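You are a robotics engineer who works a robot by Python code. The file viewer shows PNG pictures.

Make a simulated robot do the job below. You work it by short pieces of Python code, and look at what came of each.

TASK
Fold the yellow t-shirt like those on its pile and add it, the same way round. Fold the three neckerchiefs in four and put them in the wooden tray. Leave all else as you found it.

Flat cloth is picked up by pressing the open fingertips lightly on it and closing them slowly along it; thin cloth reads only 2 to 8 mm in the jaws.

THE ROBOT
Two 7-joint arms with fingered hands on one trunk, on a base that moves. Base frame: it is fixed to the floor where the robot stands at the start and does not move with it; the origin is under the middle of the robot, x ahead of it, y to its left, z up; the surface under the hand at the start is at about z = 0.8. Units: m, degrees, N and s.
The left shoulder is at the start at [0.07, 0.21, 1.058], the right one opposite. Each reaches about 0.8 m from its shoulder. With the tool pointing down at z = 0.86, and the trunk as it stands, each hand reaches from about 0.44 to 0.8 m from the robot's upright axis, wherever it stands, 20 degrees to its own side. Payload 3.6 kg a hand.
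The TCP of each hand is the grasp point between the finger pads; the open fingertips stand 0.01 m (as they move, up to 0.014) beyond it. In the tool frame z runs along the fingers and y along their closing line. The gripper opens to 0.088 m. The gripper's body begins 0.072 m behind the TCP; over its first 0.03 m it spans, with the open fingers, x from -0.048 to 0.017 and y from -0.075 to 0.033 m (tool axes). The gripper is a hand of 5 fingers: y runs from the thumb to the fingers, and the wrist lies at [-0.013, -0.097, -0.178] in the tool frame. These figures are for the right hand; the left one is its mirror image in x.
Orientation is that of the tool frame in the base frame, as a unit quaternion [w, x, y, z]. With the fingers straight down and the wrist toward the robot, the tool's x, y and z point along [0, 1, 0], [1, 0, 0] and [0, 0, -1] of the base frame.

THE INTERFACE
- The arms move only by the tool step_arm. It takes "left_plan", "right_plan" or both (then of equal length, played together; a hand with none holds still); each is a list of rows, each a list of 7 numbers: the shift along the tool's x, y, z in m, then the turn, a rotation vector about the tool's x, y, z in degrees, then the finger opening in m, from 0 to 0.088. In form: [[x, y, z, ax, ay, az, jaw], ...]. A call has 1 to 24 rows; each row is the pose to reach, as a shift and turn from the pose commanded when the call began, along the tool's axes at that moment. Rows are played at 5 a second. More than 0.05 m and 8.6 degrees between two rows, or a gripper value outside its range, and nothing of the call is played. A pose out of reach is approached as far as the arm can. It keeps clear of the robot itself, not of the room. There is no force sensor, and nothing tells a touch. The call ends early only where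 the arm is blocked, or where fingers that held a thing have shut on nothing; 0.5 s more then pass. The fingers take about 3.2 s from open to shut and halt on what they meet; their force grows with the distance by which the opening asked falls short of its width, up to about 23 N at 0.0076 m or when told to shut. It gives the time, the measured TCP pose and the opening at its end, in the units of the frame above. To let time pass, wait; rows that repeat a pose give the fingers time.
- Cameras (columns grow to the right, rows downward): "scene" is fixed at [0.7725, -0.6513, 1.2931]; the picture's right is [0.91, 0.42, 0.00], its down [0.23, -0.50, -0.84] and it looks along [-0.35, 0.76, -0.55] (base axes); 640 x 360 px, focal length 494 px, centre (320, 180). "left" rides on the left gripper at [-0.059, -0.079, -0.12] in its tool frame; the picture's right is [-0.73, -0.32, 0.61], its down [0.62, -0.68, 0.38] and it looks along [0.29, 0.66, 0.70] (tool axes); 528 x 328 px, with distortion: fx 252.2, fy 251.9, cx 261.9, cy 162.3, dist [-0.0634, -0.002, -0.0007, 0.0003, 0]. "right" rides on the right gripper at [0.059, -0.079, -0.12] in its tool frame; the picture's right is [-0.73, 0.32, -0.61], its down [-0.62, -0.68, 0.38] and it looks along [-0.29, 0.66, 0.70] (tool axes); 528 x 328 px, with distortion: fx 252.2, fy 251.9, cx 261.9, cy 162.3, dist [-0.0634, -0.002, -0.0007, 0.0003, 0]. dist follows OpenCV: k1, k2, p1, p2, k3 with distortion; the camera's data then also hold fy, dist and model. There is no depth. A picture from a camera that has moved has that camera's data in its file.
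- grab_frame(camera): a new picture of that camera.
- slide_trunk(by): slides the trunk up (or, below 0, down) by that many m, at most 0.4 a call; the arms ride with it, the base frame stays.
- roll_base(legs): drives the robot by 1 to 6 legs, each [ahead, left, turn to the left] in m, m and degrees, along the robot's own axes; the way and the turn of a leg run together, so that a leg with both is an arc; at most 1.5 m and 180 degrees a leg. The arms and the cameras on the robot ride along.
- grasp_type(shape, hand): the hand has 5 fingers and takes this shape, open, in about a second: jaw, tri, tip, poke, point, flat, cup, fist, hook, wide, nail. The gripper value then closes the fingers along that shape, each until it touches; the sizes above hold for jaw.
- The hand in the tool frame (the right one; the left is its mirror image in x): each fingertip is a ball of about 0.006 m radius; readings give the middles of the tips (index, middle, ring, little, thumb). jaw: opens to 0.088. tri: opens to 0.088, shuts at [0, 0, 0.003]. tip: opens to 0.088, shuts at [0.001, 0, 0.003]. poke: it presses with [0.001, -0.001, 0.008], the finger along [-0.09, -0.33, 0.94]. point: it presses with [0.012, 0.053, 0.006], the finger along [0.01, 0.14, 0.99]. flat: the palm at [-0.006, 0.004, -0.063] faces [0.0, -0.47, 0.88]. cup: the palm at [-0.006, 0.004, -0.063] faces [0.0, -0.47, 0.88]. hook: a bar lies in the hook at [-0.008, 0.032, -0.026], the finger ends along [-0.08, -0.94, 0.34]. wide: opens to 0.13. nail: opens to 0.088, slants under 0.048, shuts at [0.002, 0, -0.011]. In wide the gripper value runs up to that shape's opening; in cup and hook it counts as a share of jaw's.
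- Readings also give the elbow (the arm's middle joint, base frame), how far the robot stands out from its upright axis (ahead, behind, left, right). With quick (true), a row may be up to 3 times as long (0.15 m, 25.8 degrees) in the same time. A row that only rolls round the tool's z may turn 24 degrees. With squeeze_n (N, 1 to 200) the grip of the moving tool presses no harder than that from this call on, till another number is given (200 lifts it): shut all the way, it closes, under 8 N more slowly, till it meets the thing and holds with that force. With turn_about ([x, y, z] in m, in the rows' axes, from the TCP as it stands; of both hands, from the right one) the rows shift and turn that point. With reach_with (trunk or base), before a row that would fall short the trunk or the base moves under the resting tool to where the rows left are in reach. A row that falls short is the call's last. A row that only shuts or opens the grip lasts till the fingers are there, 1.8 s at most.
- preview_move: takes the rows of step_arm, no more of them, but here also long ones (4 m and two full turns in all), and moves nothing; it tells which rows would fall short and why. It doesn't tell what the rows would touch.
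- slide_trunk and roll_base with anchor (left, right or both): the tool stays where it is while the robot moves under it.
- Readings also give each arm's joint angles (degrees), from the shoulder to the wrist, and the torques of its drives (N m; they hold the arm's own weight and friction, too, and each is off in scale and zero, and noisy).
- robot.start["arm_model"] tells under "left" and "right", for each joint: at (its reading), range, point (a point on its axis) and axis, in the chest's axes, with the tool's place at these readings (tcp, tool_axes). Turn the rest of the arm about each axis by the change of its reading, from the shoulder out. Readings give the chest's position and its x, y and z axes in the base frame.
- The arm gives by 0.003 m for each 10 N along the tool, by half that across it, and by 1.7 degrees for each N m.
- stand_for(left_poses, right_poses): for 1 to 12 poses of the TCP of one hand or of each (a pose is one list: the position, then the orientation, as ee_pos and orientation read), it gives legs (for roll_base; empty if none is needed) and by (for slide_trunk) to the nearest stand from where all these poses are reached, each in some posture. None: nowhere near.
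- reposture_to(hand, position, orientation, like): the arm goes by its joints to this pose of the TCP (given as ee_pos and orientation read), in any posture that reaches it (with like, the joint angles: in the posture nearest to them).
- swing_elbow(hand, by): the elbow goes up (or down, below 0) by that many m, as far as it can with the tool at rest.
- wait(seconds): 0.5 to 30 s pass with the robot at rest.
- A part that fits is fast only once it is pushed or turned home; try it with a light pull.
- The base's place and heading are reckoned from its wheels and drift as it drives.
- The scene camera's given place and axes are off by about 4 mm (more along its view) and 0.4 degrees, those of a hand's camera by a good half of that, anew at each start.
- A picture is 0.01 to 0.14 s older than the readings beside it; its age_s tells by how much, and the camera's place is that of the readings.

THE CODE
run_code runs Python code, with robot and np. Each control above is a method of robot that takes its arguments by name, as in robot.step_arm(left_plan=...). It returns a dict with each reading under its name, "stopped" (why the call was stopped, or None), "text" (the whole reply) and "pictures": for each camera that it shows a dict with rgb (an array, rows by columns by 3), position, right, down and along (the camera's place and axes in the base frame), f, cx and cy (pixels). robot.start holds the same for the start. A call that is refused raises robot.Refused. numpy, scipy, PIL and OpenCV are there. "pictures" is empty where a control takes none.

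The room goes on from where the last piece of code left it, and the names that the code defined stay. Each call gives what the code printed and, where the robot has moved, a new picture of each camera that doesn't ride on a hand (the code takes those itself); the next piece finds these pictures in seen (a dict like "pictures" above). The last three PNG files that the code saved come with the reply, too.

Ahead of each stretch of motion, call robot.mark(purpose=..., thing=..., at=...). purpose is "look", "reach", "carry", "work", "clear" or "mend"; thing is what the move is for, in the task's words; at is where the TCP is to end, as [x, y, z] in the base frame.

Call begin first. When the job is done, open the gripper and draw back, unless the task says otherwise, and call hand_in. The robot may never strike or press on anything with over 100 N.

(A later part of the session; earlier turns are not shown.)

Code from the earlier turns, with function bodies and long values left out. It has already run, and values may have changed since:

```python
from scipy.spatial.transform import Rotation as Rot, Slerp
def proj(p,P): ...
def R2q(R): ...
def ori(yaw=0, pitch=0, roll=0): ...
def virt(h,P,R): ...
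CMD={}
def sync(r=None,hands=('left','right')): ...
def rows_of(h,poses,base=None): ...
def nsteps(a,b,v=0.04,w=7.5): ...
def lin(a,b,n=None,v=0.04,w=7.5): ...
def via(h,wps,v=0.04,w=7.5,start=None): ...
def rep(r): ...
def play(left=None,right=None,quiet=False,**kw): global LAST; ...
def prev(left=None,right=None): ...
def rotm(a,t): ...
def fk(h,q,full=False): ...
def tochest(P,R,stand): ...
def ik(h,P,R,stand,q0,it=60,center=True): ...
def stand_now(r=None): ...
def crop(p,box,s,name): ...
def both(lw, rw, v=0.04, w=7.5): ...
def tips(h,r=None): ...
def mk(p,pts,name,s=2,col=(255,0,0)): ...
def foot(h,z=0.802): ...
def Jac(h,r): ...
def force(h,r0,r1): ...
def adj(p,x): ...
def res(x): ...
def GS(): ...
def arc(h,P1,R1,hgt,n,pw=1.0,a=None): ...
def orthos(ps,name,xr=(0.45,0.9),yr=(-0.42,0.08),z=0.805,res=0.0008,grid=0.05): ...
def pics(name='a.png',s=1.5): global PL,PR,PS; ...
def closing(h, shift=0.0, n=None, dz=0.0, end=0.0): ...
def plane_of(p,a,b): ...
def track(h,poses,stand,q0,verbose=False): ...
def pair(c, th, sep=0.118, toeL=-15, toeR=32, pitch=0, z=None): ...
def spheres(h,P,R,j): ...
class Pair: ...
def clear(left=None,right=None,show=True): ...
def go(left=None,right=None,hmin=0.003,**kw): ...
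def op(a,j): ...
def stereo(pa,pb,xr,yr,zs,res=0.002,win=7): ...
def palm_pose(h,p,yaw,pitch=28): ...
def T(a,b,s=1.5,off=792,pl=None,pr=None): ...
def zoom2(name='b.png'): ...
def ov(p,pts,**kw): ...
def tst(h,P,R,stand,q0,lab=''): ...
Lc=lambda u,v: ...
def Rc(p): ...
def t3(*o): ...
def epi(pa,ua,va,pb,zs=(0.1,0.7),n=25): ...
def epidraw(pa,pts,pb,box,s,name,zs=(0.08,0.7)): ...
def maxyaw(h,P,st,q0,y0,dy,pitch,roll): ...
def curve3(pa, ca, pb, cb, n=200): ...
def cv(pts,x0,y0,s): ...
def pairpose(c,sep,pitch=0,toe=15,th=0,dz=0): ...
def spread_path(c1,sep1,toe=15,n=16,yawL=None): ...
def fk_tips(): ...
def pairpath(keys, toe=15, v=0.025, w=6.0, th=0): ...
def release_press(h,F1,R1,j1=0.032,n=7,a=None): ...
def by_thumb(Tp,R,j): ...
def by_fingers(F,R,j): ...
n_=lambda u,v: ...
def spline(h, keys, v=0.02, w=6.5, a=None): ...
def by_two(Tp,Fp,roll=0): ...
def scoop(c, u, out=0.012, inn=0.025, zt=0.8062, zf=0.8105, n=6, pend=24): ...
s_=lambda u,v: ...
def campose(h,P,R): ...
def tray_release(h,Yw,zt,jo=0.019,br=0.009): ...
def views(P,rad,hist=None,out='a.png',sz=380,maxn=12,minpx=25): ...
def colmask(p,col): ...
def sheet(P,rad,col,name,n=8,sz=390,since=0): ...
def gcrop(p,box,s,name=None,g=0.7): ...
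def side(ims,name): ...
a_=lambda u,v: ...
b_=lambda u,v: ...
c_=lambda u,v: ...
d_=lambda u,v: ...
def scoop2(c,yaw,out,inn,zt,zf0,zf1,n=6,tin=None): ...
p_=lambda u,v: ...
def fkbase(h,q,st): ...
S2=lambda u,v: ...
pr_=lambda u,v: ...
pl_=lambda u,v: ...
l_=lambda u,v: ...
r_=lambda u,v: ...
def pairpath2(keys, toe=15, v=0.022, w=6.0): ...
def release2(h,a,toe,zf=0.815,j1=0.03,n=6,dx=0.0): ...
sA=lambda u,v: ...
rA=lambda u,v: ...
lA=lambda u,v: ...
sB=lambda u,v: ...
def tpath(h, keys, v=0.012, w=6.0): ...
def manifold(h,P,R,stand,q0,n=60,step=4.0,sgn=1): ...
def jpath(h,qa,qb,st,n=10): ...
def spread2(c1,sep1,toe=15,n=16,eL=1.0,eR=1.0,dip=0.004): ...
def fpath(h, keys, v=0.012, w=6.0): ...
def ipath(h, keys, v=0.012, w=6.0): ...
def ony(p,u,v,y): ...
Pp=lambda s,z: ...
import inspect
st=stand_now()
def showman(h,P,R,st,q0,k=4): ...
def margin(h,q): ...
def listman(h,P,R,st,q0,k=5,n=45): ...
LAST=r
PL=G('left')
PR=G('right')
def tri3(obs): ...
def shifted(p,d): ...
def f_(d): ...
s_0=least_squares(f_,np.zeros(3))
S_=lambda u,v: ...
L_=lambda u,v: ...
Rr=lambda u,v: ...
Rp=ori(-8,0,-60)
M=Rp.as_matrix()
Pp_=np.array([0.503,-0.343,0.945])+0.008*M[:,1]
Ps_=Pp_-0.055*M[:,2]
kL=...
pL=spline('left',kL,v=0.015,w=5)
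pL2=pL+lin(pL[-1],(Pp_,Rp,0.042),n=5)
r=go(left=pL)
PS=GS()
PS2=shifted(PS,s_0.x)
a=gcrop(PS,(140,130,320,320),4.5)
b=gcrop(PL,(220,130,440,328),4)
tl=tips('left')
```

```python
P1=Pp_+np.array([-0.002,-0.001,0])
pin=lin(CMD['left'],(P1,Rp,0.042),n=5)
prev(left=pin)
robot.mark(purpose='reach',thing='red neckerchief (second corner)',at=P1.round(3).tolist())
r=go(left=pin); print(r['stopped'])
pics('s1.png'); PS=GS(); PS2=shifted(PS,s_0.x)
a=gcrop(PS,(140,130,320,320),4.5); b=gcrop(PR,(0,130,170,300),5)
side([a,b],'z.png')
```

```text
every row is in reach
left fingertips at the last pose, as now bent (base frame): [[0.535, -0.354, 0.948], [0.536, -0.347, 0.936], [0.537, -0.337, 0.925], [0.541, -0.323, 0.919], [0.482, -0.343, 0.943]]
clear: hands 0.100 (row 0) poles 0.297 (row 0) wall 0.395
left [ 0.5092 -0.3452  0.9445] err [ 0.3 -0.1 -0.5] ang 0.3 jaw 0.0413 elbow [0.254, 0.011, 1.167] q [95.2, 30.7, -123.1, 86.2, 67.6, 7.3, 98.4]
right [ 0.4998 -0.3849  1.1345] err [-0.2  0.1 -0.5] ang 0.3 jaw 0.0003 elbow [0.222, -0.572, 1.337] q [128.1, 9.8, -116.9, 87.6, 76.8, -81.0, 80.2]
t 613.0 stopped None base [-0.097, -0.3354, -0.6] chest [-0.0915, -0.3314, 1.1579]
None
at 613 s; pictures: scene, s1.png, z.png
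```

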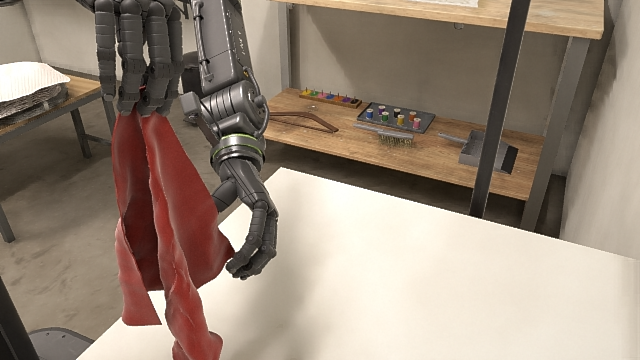

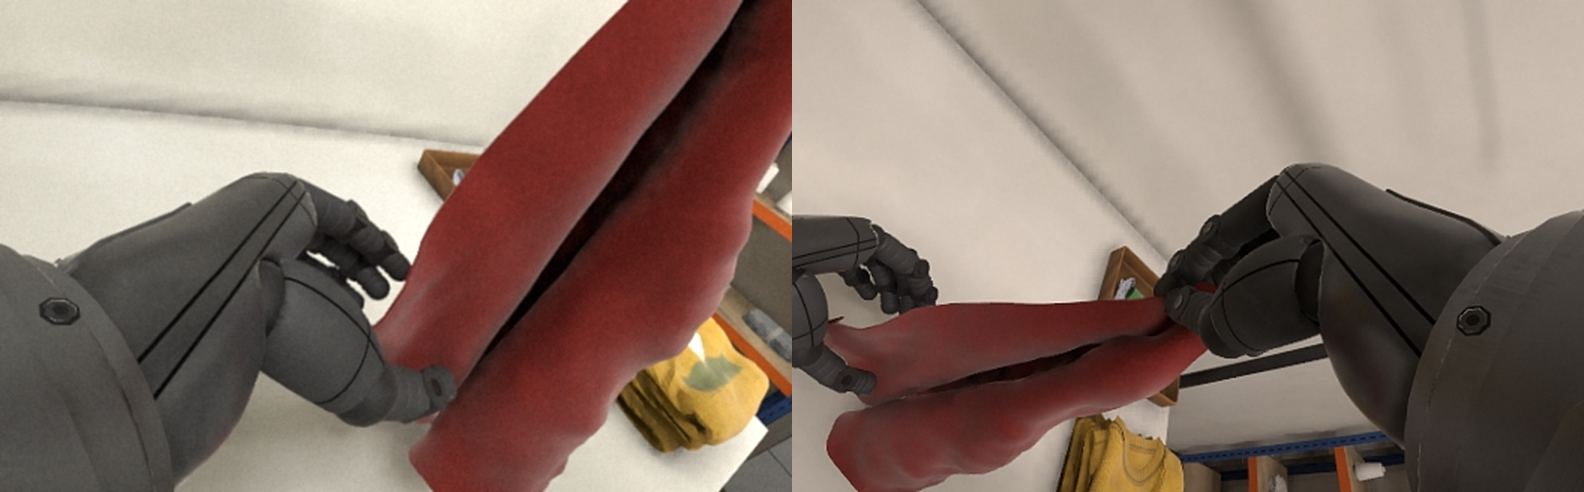

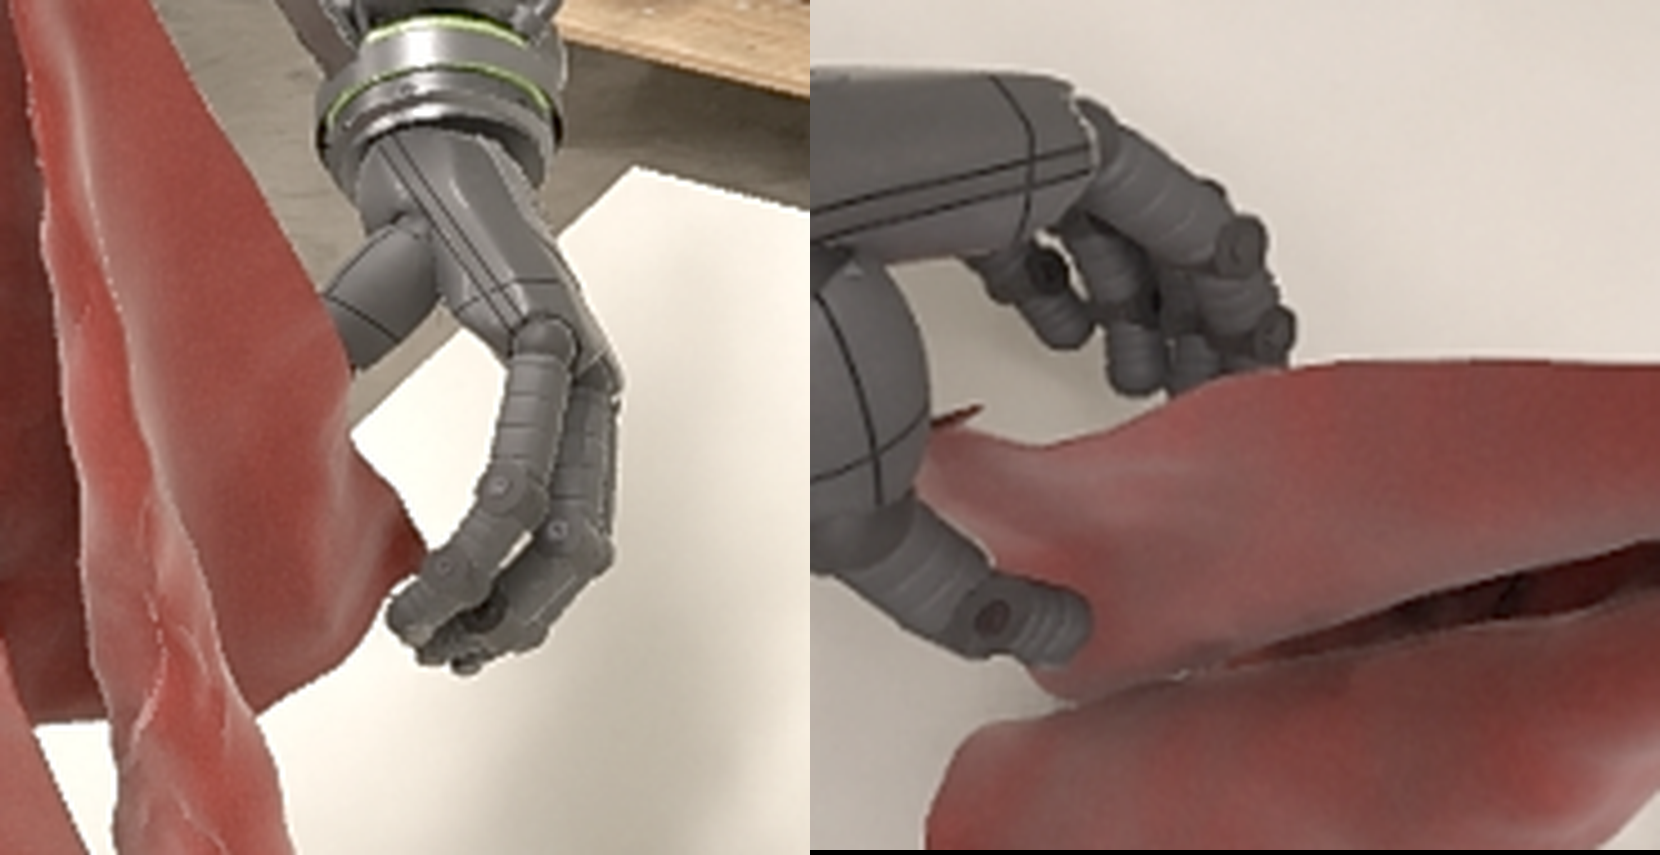

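```python
P2=P1-0.004*M[:,1]
pc=lin(CMD['left'],(P2,Rp,0.0),n=8)
robot.mark(purpose='reach',thing='red neckerchief (second corner)',at=P2.round(3).tolist())
r=go(left=pc); print(r['stopped']); print(r['left_fingertips'])
pics('s1.png'); PS=GS(); PS2=shifted(PS,s_0.x)
a=gcrop(PS,(140,130,320,320),4.5); b=gcrop(PL,(200,130,380,310),4.7)
side([a,b],'z.png')
```

```text
clear: hands 0.109 (row 7) poles 0.324 (row 0) wall 0.405
left [ 0.5059 -0.3452  0.9449] err [ 0.9 -0.6 -0.1] ang 0.2 jaw 0.0 elbow [0.252, 0.015, 1.163] q [94.4, 31.7, -121.5, 87.3, 67.7, 6.1, 97.3]
right [ 0.4999 -0.3848  1.1347] err [-0.1  0.2 -0.3] ang 0.3 jaw 0.0003 elbow [0.221, -0.572, 1.336] q [128.1, 9.8, -116.9, 87.5, 76.9, -81.0, 80.1]
t 617.7 stopped None base [-0.097, -0.3354, -0.6] chest [-0.0915, -0.3314, 1.1571]
None
[[-0.0053, 0.0057, 0.003], [0.0098, 0.0009, 0.0027], [0.0231, 0.0001, 0.0003], [0.0357, 0.001, -0.0098], [-0.0006, -0.005, 0.0023]]
at 619 s; pictures: scene, s1.png, z.png
```

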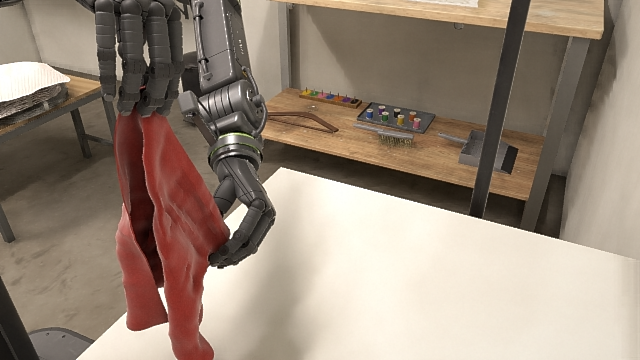

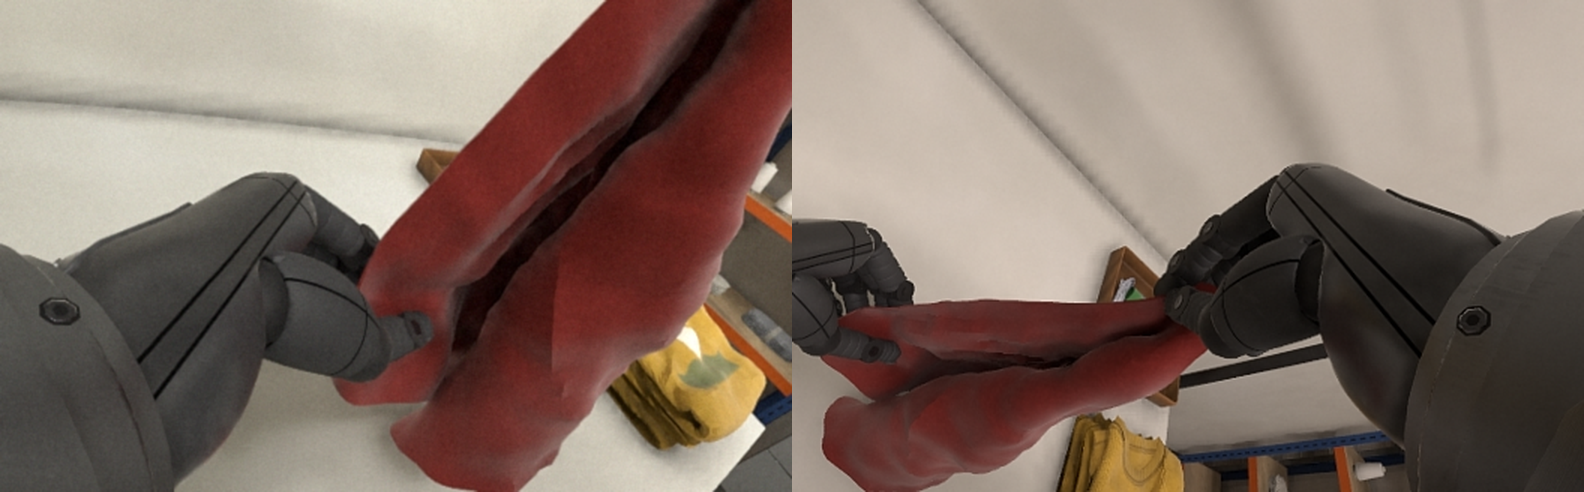

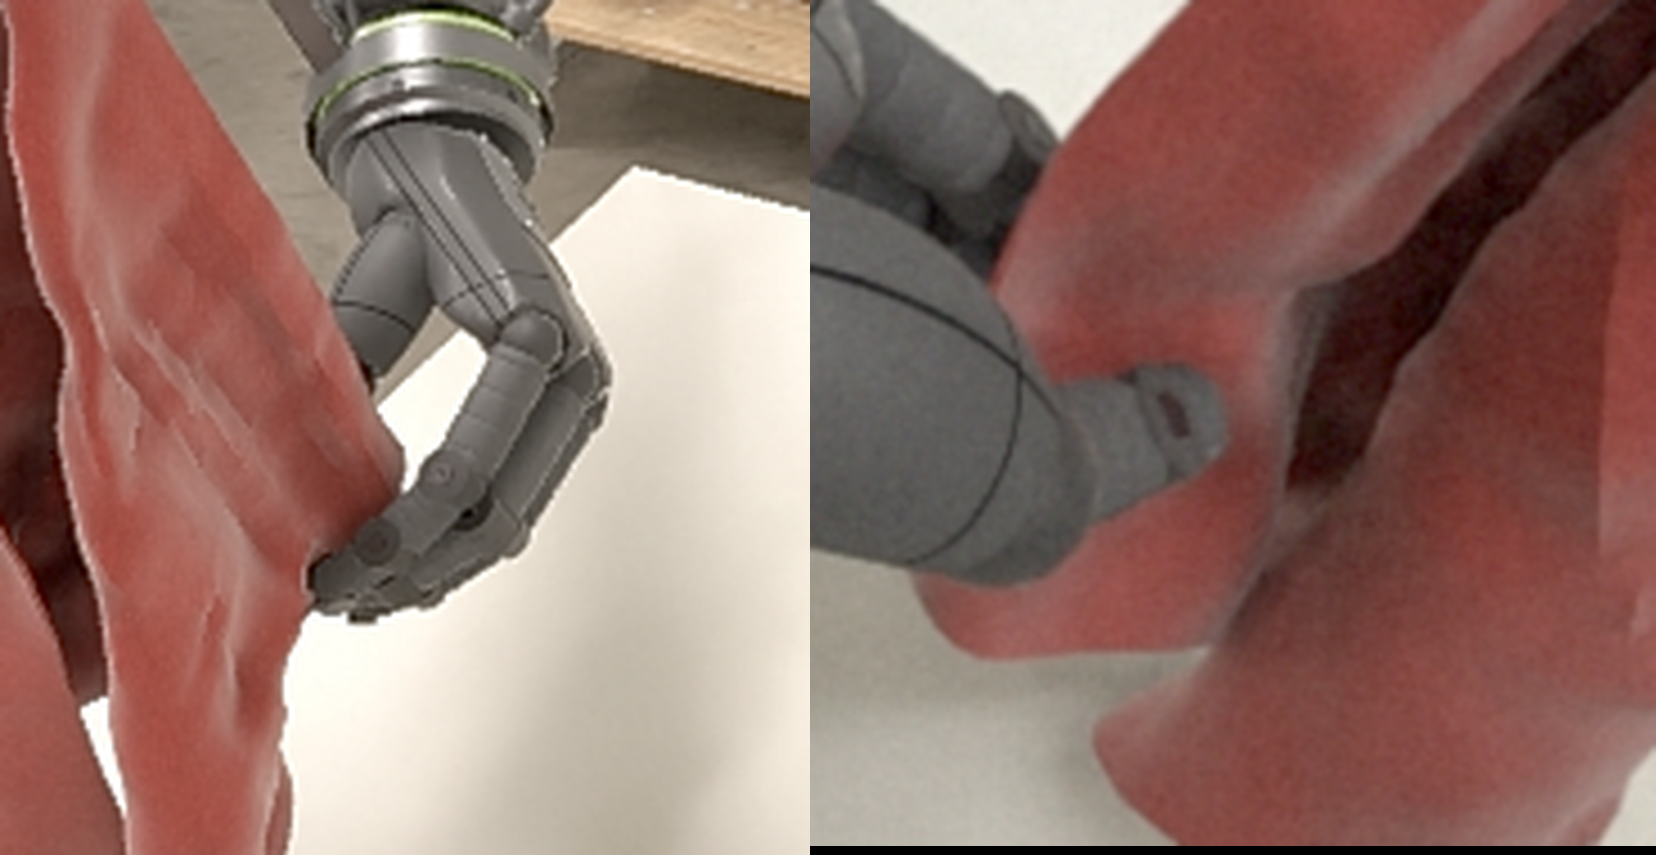

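```python
pp=pairpose(np.array([0.43,-0.335,1.085]),0.18,0,28)
for x in pp: print(x[0].round(3)); print(x[1].as_matrix().round(2))
o=spread2(np.array([0.43,-0.335,1.085]),0.182,toe=28,n=16,eL=1.0,eR=1.7)
sl,sr=o
for a,b in zip(sl,sr): print(a[0].round(3),b[0].round(3),round(np.linalg.norm(a[0]-b[0]),3))
prev(left=sl,right=sr); clear(left=sl,right=sr)
```

```text
[ 0.43  -0.245  1.085]
[[ 0.47  0.88  0.  ]
 [ 0.88 -0.47  0.  ]
 [ 0.    0.   -1.  ]]
[ 0.43  -0.425  1.085]
[[-0.47  0.88  0.  ]
 [ 0.88  0.47  0.  ]
 [ 0.    0.   -1.  ]]
[ 0.5   -0.335  0.951] [ 0.496 -0.391  1.135] 0.193
[ 0.496 -0.326  0.957] [ 0.491 -0.397  1.134] 0.191
[ 0.491 -0.317  0.964] [ 0.487 -0.402  1.133] 0.19
[ 0.486 -0.308  0.971] [ 0.482 -0.407  1.132] 0.188
[ 0.482 -0.3    0.979] [ 0.478 -0.411  1.129] 0.187
[ 0.477 -0.292  0.987] [ 0.473 -0.415  1.127] 0.186
[ 0.472 -0.285  0.996] [ 0.469 -0.418  1.124] 0.185
[ 0.468 -0.278  1.005] [ 0.465 -0.421  1.12 ] 0.184
[ 0.463 -0.272  1.014] [ 0.46  -0.424  1.117] 0.183
[ 0.458 -0.266  1.023] [ 0.456 -0.426  1.113] 0.183
[ 0.454 -0.261  1.033] [ 0.452 -0.427  1.109] 0.183
[ 0.449 -0.257  1.043] [ 0.447 -0.428  1.104] 0.182
[ 0.444 -0.252  1.054] [ 0.443 -0.429  1.1  ] 0.182
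[ 0.439 -0.249  1.064] [ 0.439 -0.428  1.095] 0.182
[ 0.435 -0.246  1.074] [ 0.434 -0.428  1.09 ] 0.182
[ 0.43  -0.244  1.085] [ 0.43  -0.426  1.085] 0.182
left hand would fall short: row 9, 10, 11, 12, 13, 14, 15, 16 (row 9: joint 3, 7 at its end (1 is at the shoulder); short by 0.014 m and 5.0 degrees; another posture of the arm reaches the last pose; with reach_with the robot looks for a place from which the rows are in reach)
left fingertips at the last pose, as now bent (base frame): [[0.435, -0.249, 1.082], [0.434, -0.238, 1.082], [0.44, -0.223, 1.085], [0.448, -0.214, 1.095], [0.428, -0.244, 1.084]]
right fingertips at the last pose, as now bent (base frame): [[0.433, -0.417, 1.081], [0.439, -0.431, 1.082], [0.442, -0.445, 1.084], [0.45, -0.456, 1.095], [0.432, -0.423, 1.086]]
clear: hands 0.103 (row 15) poles 0.326 (row 0) wall 0.421
at 620 s; pictures: scene
```

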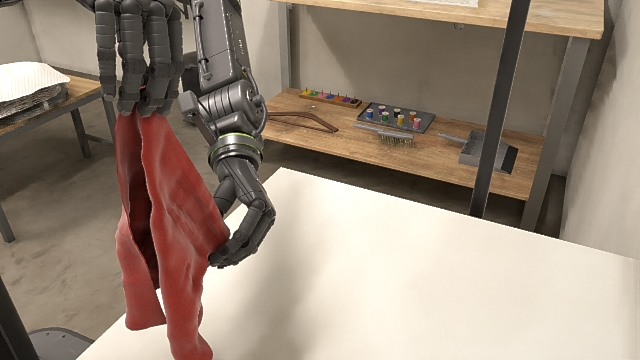

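```python
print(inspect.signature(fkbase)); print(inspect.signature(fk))
st=stand_now(); qL0=np.array(LAST['left_joint angles'])
listman('left',sl[-1][0],sl[-1][1],st,[120,15,-115,95,85,-65,55],k=4)
print(fkbase('left',qL0,st))
```

```text
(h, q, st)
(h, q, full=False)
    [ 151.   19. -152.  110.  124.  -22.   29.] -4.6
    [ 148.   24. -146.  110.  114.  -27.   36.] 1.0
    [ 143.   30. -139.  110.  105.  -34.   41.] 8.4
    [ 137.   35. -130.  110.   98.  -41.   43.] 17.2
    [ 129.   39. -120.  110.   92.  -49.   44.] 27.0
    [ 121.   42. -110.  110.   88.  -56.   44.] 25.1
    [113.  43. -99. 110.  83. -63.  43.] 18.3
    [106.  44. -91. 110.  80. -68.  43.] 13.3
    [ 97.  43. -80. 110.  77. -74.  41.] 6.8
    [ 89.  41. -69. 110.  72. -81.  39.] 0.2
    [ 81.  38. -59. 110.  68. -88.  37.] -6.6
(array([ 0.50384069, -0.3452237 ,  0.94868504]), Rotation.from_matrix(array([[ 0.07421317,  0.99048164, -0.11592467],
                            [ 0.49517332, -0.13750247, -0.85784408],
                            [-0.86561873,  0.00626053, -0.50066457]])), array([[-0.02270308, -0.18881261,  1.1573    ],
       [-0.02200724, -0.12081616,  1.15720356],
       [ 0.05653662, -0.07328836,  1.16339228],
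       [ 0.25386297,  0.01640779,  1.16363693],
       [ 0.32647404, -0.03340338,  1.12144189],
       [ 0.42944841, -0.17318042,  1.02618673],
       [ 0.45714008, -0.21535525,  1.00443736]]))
at 620 s; pictures: none, as the robot has not moved
```

```python
def jrows(h,q0,q1,st,n,Pend,Rend,jaw):
    P0,R0,_=fkbase(h,q0,st); P1,R1,_=fkbase(h,q1,st); c=CMD[h]; out=[]
    for i in range(1,n+1):
        t=i/n; s=t*t*(3-2*t)*0.5+0.5*t
        P,R,_=fkbase(h,q0+(q1-q0)*s,st)
        P=P+(1-s)*(c[0]-P0)+s*(Pend-P1)
        dR=Slerp([0,1],Rot.concatenate([c[1]*R0.inv(),Rend*R1.inv()]))(s)
        out.append((P,dR*R,jaw))
    return out
qL1=ik('left',sl[-1][0],sl[-1][1],st,[121,42,-110,110,88,-56,44],center=False)[0]
n=18
sl2=jrows('left',qL0,qL1,st,n,sl[-1][0],sl[-1][1],0.0)
sl_,sr_=spread2(np.array([0.43,-0.335,1.085]),0.182,toe=28,n=n,eL=1.0,eR=1.7)
for a,b in zip(sl2,sr_): print(a[0].round(3),a[1].as_matrix()[:,2].round(2),a[1].as_matrix()[:,1].round(2),b[0].round(3),round(np.linalg.norm(a[0]-b[0]),3))
prev(left=sl2)
```

```text
[ 0.506 -0.343  0.949] [-0.11 -0.84 -0.53] [ 0.99 -0.14  0.01] [ 0.496 -0.39   1.135] 0.192
[ 0.508 -0.34   0.955] [-0.1  -0.82 -0.56] [ 0.99 -0.14  0.03] [ 0.492 -0.395  1.135] 0.188
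[ 0.509 -0.338  0.962] [-0.09 -0.8  -0.6 ] [ 0.99 -0.14  0.04] [ 0.488 -0.4    1.134] 0.184
[ 0.509 -0.334  0.969] [-0.07 -0.76 -0.64] [ 0.99 -0.14  0.06] [ 0.484 -0.404  1.132] 0.18
[ 0.508 -0.33   0.977] [-0.06 -0.72 -0.69] [ 0.99 -0.15  0.07] [ 0.48  -0.409  1.131] 0.175
[ 0.507 -0.325  0.986] [-0.05 -0.68 -0.73] [ 0.98 -0.17  0.09] [ 0.476 -0.412  1.129] 0.17
[ 0.504 -0.319  0.995] [-0.04 -0.63 -0.78] [ 0.98 -0.18  0.1 ] [ 0.473 -0.416  1.126] 0.165
[ 0.5   -0.313  1.005] [-0.03 -0.57 -0.82] [ 0.97 -0.2   0.1 ] [ 0.469 -0.419  1.123] 0.162
[ 0.495 -0.307  1.015] [-0.03 -0.51 -0.86] [ 0.97 -0.23  0.11] [ 0.465 -0.421  1.12 ] 0.159
[ 0.489 -0.299  1.024] [-0.02 -0.45 -0.89] [ 0.96 -0.26  0.11] [ 0.461 -0.424  1.117] 0.158
[ 0.482 -0.292  1.034] [-0.02 -0.39 -0.92] [ 0.95 -0.29  0.1 ] [ 0.457 -0.426  1.114] 0.158
[ 0.474 -0.284  1.043] [-0.01 -0.32 -0.95] [ 0.94 -0.32  0.09] [ 0.453 -0.427  1.11 ] 0.159
[ 0.466 -0.276  1.052] [-0.01 -0.25 -0.97] [ 0.93 -0.35  0.08] [ 0.449 -0.428  1.106] 0.162
[ 0.458 -0.269  1.06 ] [-0.01 -0.19 -0.98] [ 0.92 -0.38  0.07] [ 0.445 -0.429  1.102] 0.166
[ 0.45  -0.261  1.068] [-0.01 -0.13 -0.99] [ 0.91 -0.41  0.05] [ 0.442 -0.429  1.098] 0.17
[ 0.442 -0.255  1.075] [-0.   -0.08 -1.  ] [ 0.9  -0.43  0.03] [ 0.438 -0.428  1.094] 0.175
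[ 0.435 -0.249  1.08 ] [-0.   -0.04 -1.  ] [ 0.89 -0.45  0.01] [ 0.434 -0.427  1.089] 0.179
[ 0.43  -0.244  1.085] [-0. -0. -1.] [ 0.88 -0.47  0.  ] [ 0.43  -0.426  1.085] 0.182
every row is in reach
left fingertips at the last pose, as now bent (base frame): [[0.435, -0.249, 1.082], [0.434, -0.238, 1.082], [0.44, -0.223, 1.085], [0.448, -0.214, 1.095], [0.428, -0.244, 1.084]]
at 620 s; pictures: scene
```

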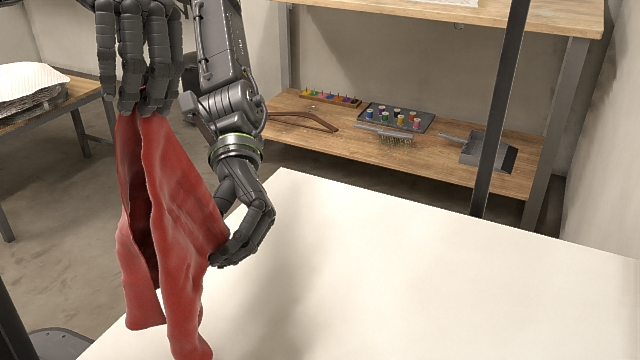

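```python
prev(left=sl2,right=sr_)
robot.mark(purpose='work',thing='red neckerchief (spread it)',at=[0.43,-0.335,1.085])
r=go(left=sl2,right=sr_); print(r['stopped']); print(r['left_fingertips']); print(r['right_fingertips'])
robot.wait(seconds=0.5) if False else None
pics('s1.png'); PS=GS(); PS2=shifted(PS,s_0.x)
gcrop(PS,(0,20,300,360),3,'z.png')
```

```text
every row is in reach
left fingertips at the last pose, as now bent (base frame): [[0.435, -0.249, 1.082], [0.434, -0.238, 1.082], [0.44, -0.223, 1.085], [0.448, -0.214, 1.095], [0.428, -0.244, 1.084]]
right fingertips at the last pose, as now bent (base frame): [[0.433, -0.417, 1.081], [0.439, -0.431, 1.082], [0.442, -0.445, 1.084], [0.45, -0.456, 1.095], [0.432, -0.423, 1.086]]
clear: hands 0.091 (row 10) poles 0.328 (row 0) wall 0.415
left [ 0.4297 -0.2454  1.0846] err [-0.3 -1.4 -0.4] ang 0.1 jaw 0.0 elbow [0.178, 0.043, 1.323] q [133.1, 37.4, -124.4, 110.1, 94.3, -45.6, 44.3]
right [ 0.4295 -0.4257  1.0854] err [-0.5  0.3  0.4] ang 0.3 jaw 0.0 elbow [0.185, -0.726, 1.286] q [123.2, 41.0, -111.7, 109.6, 88.7, -53.8, 43.5]
t 624.0 stopped None base [-0.097, -0.3354, -0.6] chest [-0.0921, -0.3321, 1.1588]
None
[[-0.0014, 0.007, 0.0028], [0.0073, 0.0007, 0.0017], [0.0229, -0.0009, -0.0007], [0.0357, 0.001, -0.0098], [-0.0025, -0.0006, -0.0002]]
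[[0.0061, 0.0072, 0.0029], [-0.0091, 0.0063, 0.0027], [-0.0226, 0.0013, 0.0006], [-0.036, 0.0029, -0.01], [-0.0004, 0.0038, -0.0015]]
at 625 s; pictures: scene, s1.png, z.png
```

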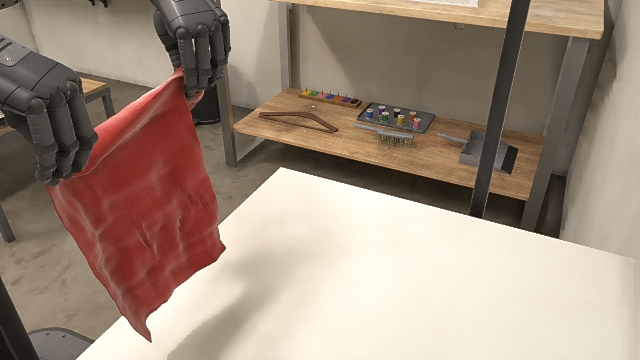

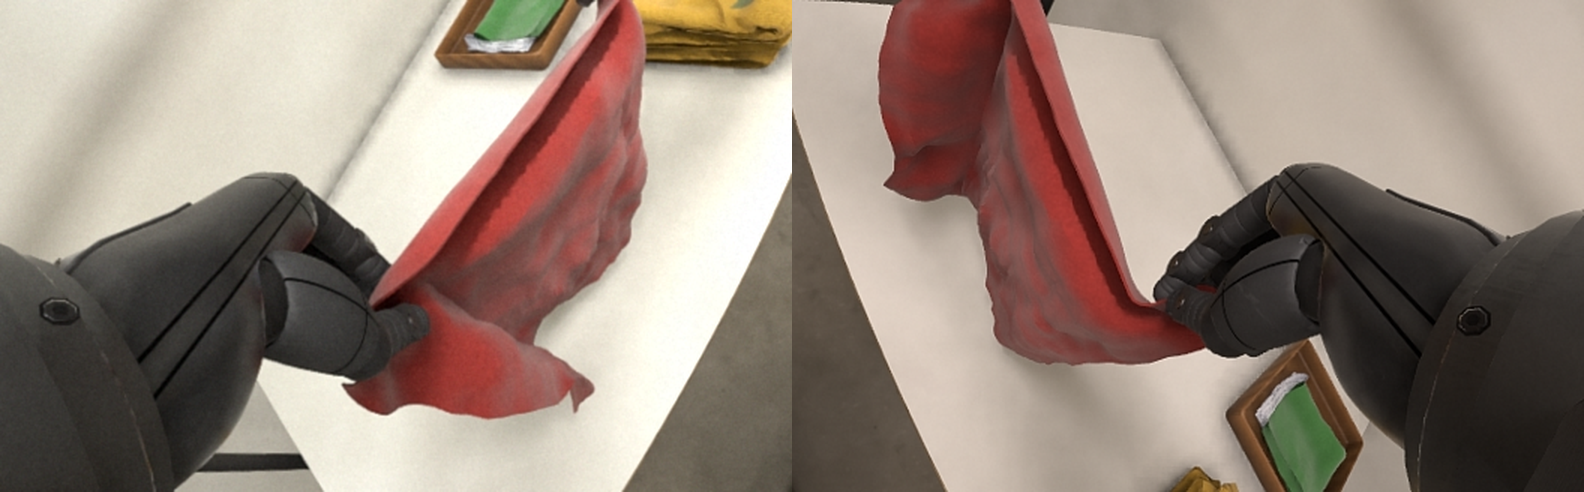

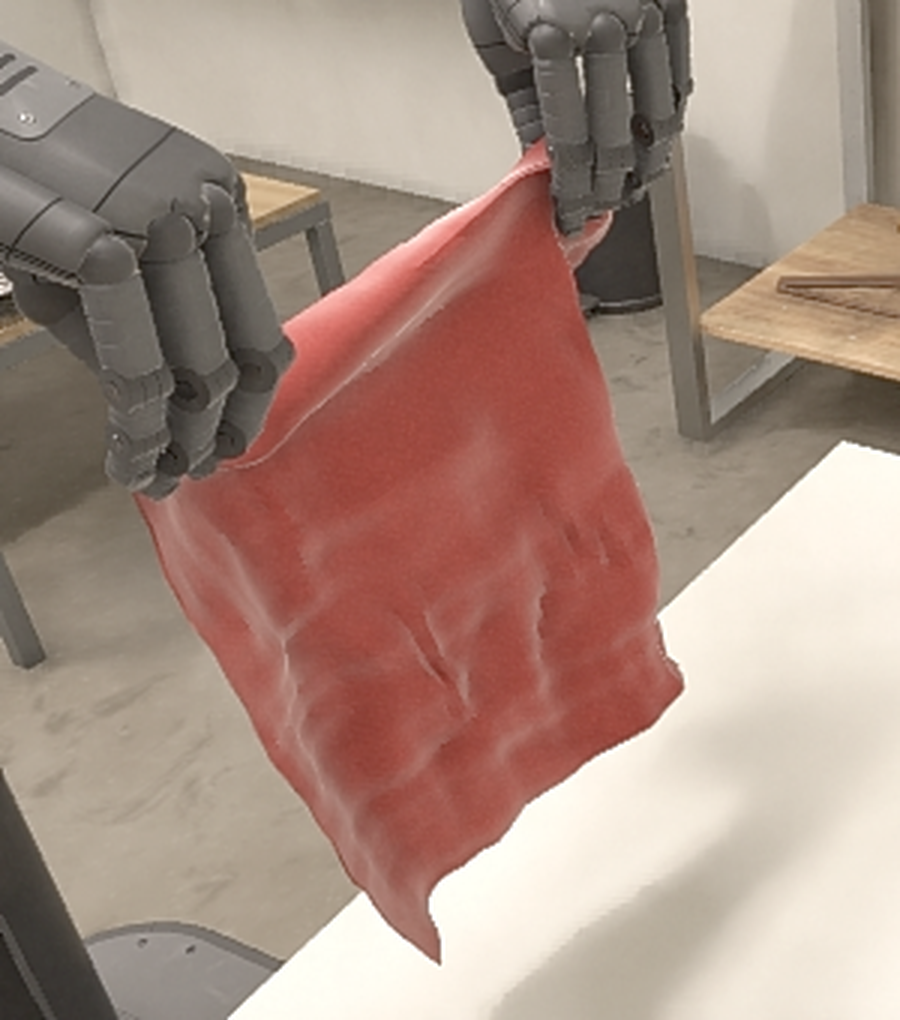

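```python
pics('s1.png'); PS=GS(); PS2=shifted(PS,s_0.x)
a=gcrop(PL,(210,150,430,300),4); b=gcrop(PR,(30,0,200,160),4)
side([a,b],'z.png')
a=gcrop(PL,(330,0,450,90),6); b=gcrop(PR,(190,150,310,260),6)
side([a,b],'z2.png')
```

```text
at 627 s; pictures: s1.png, z.png, z2.png
```

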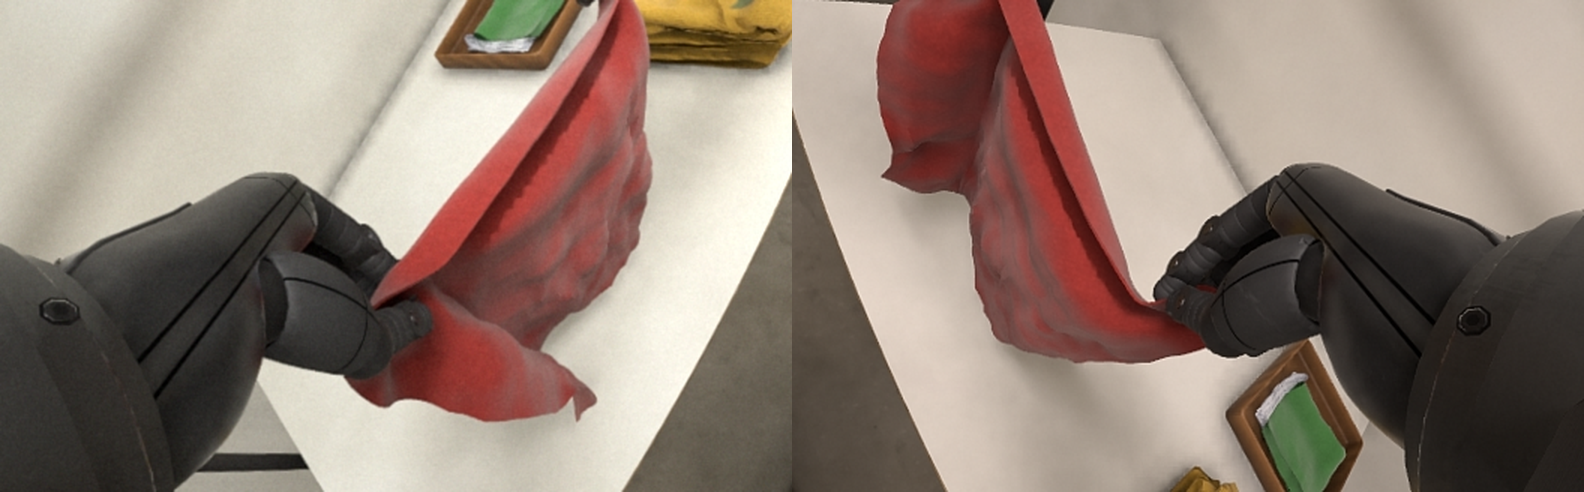

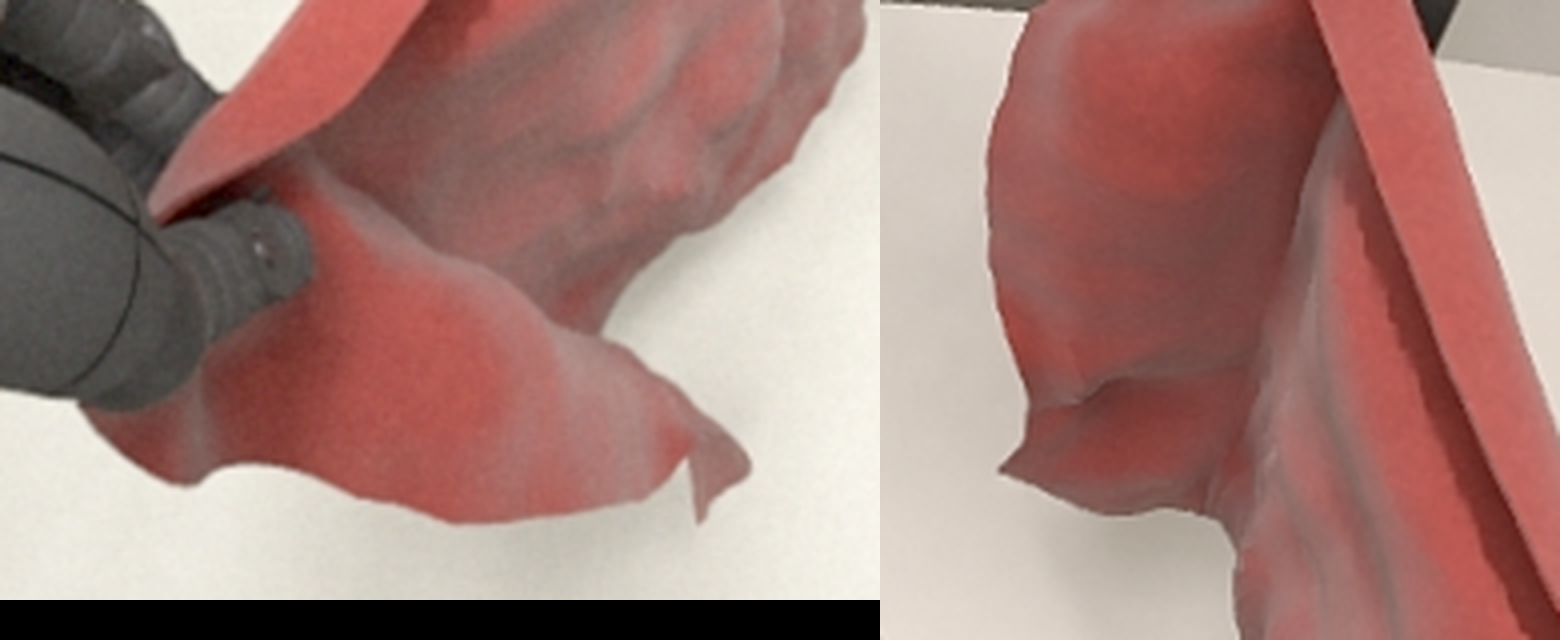

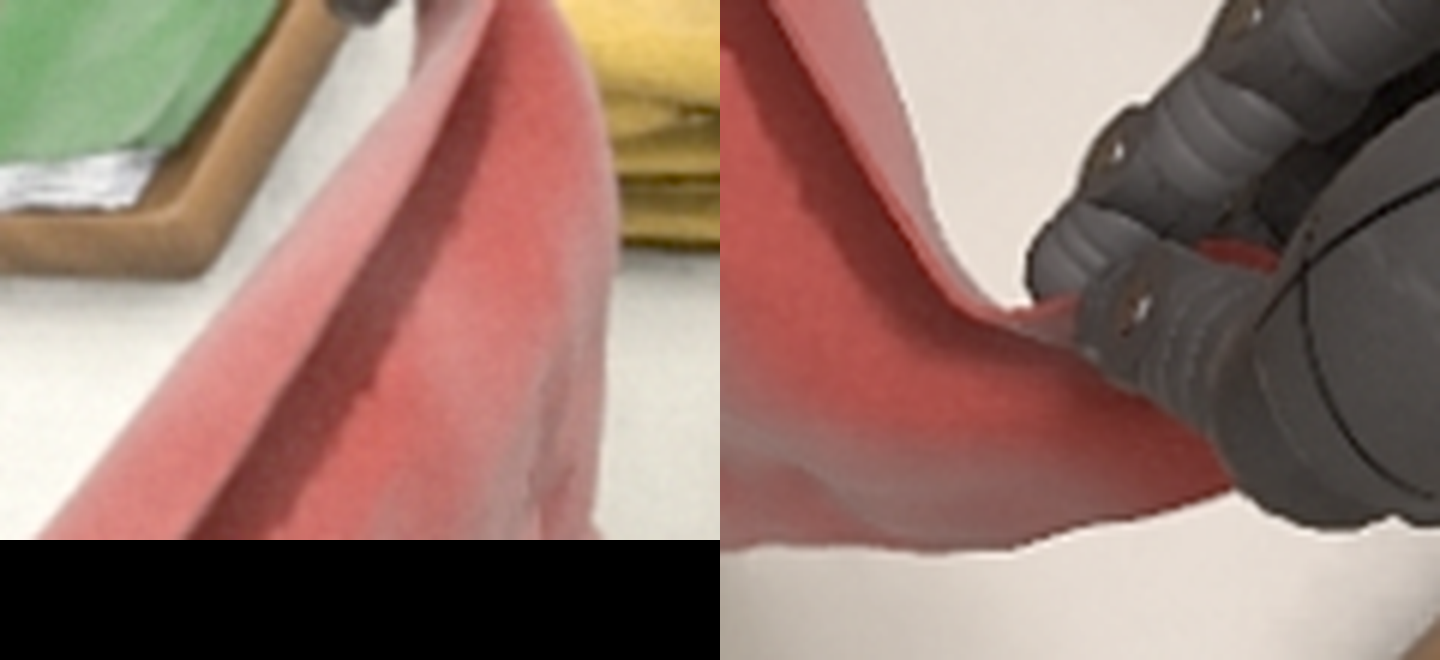

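```python
L_=lambda u,v:(PL,210+u/4,150+v/4)
Rr=lambda u,v:(PR,30+(u-880)/4,v/4)
print('BL',tri3([L_(700,522),Rr(1000,470)]))
print('BL notch',tri3([L_(690,460),Rr(1030,410)]))
print('valley',tri3([L_(603,335),Rr(1240,545)]))
cL=cv([(690,460),(640,500),(550,515),(460,522),(360,497),(290,468),(240,463),(190,487),(130,460),(85,410)],210,150,4)
cR=cv([(150,410),(135,340),(115,270),(107,180),(115,110),(135,50),(150,10)],30,0,4)
print([ (np.round(x[0],3).tolist(),x[1]) for x in curve3(PL,cL,PR,cR)])
gcrop(PS,(0,20,300,360),3,'z.png')
tr=tips('right'); tl=tips('left')
for n,X in [('R%d'%i,t) for i,t in enumerate(tr)]+[('L%d'%i,t) for i,t in enumerate(tl)]:
    print(n,X.round(3),((np.array(proj(PS2,X)).ravel()[:2]-[0,20])*3).round(0))
```

```text
BL (array([ 0.404 , -0.2252,  0.8723]), array([0.0012, 0.0012]))
BL notch (array([ 0.4017, -0.2429,  0.9321]), array([0.0029, 0.0029]))
valley (array([ 0.4656, -0.2588,  0.8495]), array([0.0047, 0.0047]))
[([0.402, -0.243, 0.933], 0.0026), ([0.412, -0.225, 0.905], 0.0), ([0.398, -0.225, 1.005], 0.0), ([0.404, -0.219, 1.028], 0.0), ([0.412, -0.214, 1.036], 0.0054), ([0.417, -0.214, 1.042], 0.0119), ([0.42, -0.212, 1.044], 0.0162), ([0.424, -0.205, 1.042], 0.0198), ([0.422, -0.212, 1.056], 0.0254), ([0.417, -0.224, 1.073], 0.0294)]
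R0 [ 0.433 -0.417  1.083] [231. 414.]
R1 [ 0.439 -0.431  1.083] [209. 440.]
R2 [ 0.441 -0.445  1.085] [172. 458.]
R3 [ 0.449 -0.456  1.095] [147. 451.]
R4 [ 0.433 -0.424  1.087] [208. 413.]
L0 [ 0.435 -0.25   1.082] [579. 223.]
L1 [ 0.434 -0.239  1.083] [592. 210.]
L2 [ 0.44  -0.225  1.085] [626. 194.]
L3 [ 0.447 -0.214  1.094] [655. 167.]
L4 [ 0.428 -0.247  1.085] [567. 210.]
at 627 s; pictures: z.png
```

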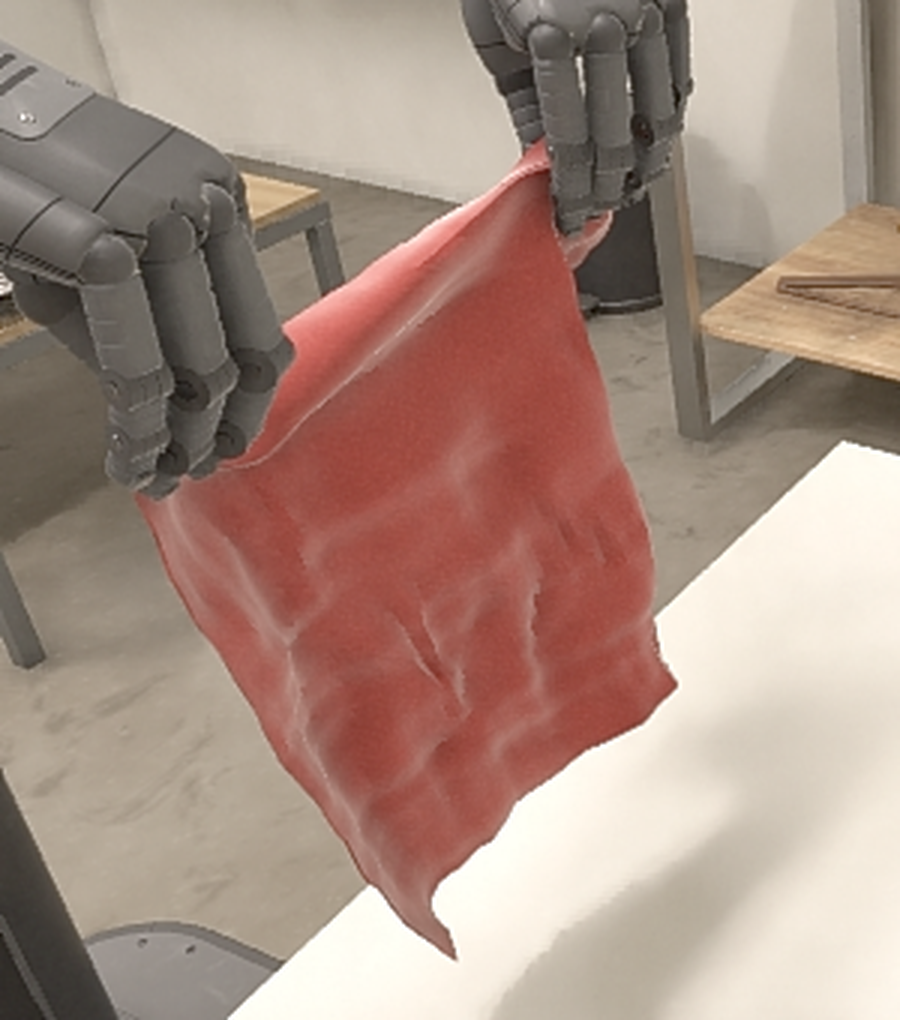

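```python
robot.mark(purpose='carry',thing='red neckerchief (to the free part of the table)',at=[0.47,-0.055,1.085])
r=robot.roll_base(legs=[[0.038,0.283,0.6]]); LAST=r; sync(); rep(r)
for h in CMD: CMD[h]=(CMD[h][0],CMD[h][1],0.0)
pics('s1.png'); PS=GS()
gcrop(PS,(150,0,400,260),4,'z.png')
tr=tips('right'); tl=tips('left')
for n,X in [('R%d'%i,t) for i,t in enumerate(tr)]+[('L%d'%i,t) for i,t in enumerate(tl)]:
    print(n,X.round(3),((np.array(proj(PS,X)).ravel()[:2]-[150,0])*4).round(0))
```

```text
left [0.4688 0.0487 1.0842] err [0. 0. 0.] ang 0.0 jaw 0.0 elbow [0.215, 0.334, 1.323] q [133.1, 37.4, -124.4, 110.1, 94.3, -45.6, 44.3]
right [ 0.4704 -0.1319  1.0849] err [0. 0. 0.] ang 0.0 jaw 0.0 elbow [0.228, -0.435, 1.286] q [123.1, 41.0, -111.7, 109.5, 88.8, -53.8, 43.4]
t 629.1 stopped None base [-0.057, -0.0439, -0.2] chest [-0.0523, -0.0425, 1.1588]
R0 [ 0.474 -0.123  1.082] [513. 247.]
R1 [ 0.48  -0.137  1.082] [509. 263.]
R2 [ 0.482 -0.151  1.084] [492. 272.]
R3 [ 0.49  -0.162  1.095] [495. 253.]
R4 [ 0.474 -0.13   1.087] [502. 238.]
L0 [0.473 0.041 1.081] [719. 119.]
L1 [0.472 0.055 1.083] [732. 106.]
L2 [0.479 0.069 1.085] [763.  93.]
L3 [0.486 0.08  1.094] [792.  66.]
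L4 [0.466 0.046 1.085] [709. 105.]
at 630 s; pictures: scene, s1.png, z.png
```

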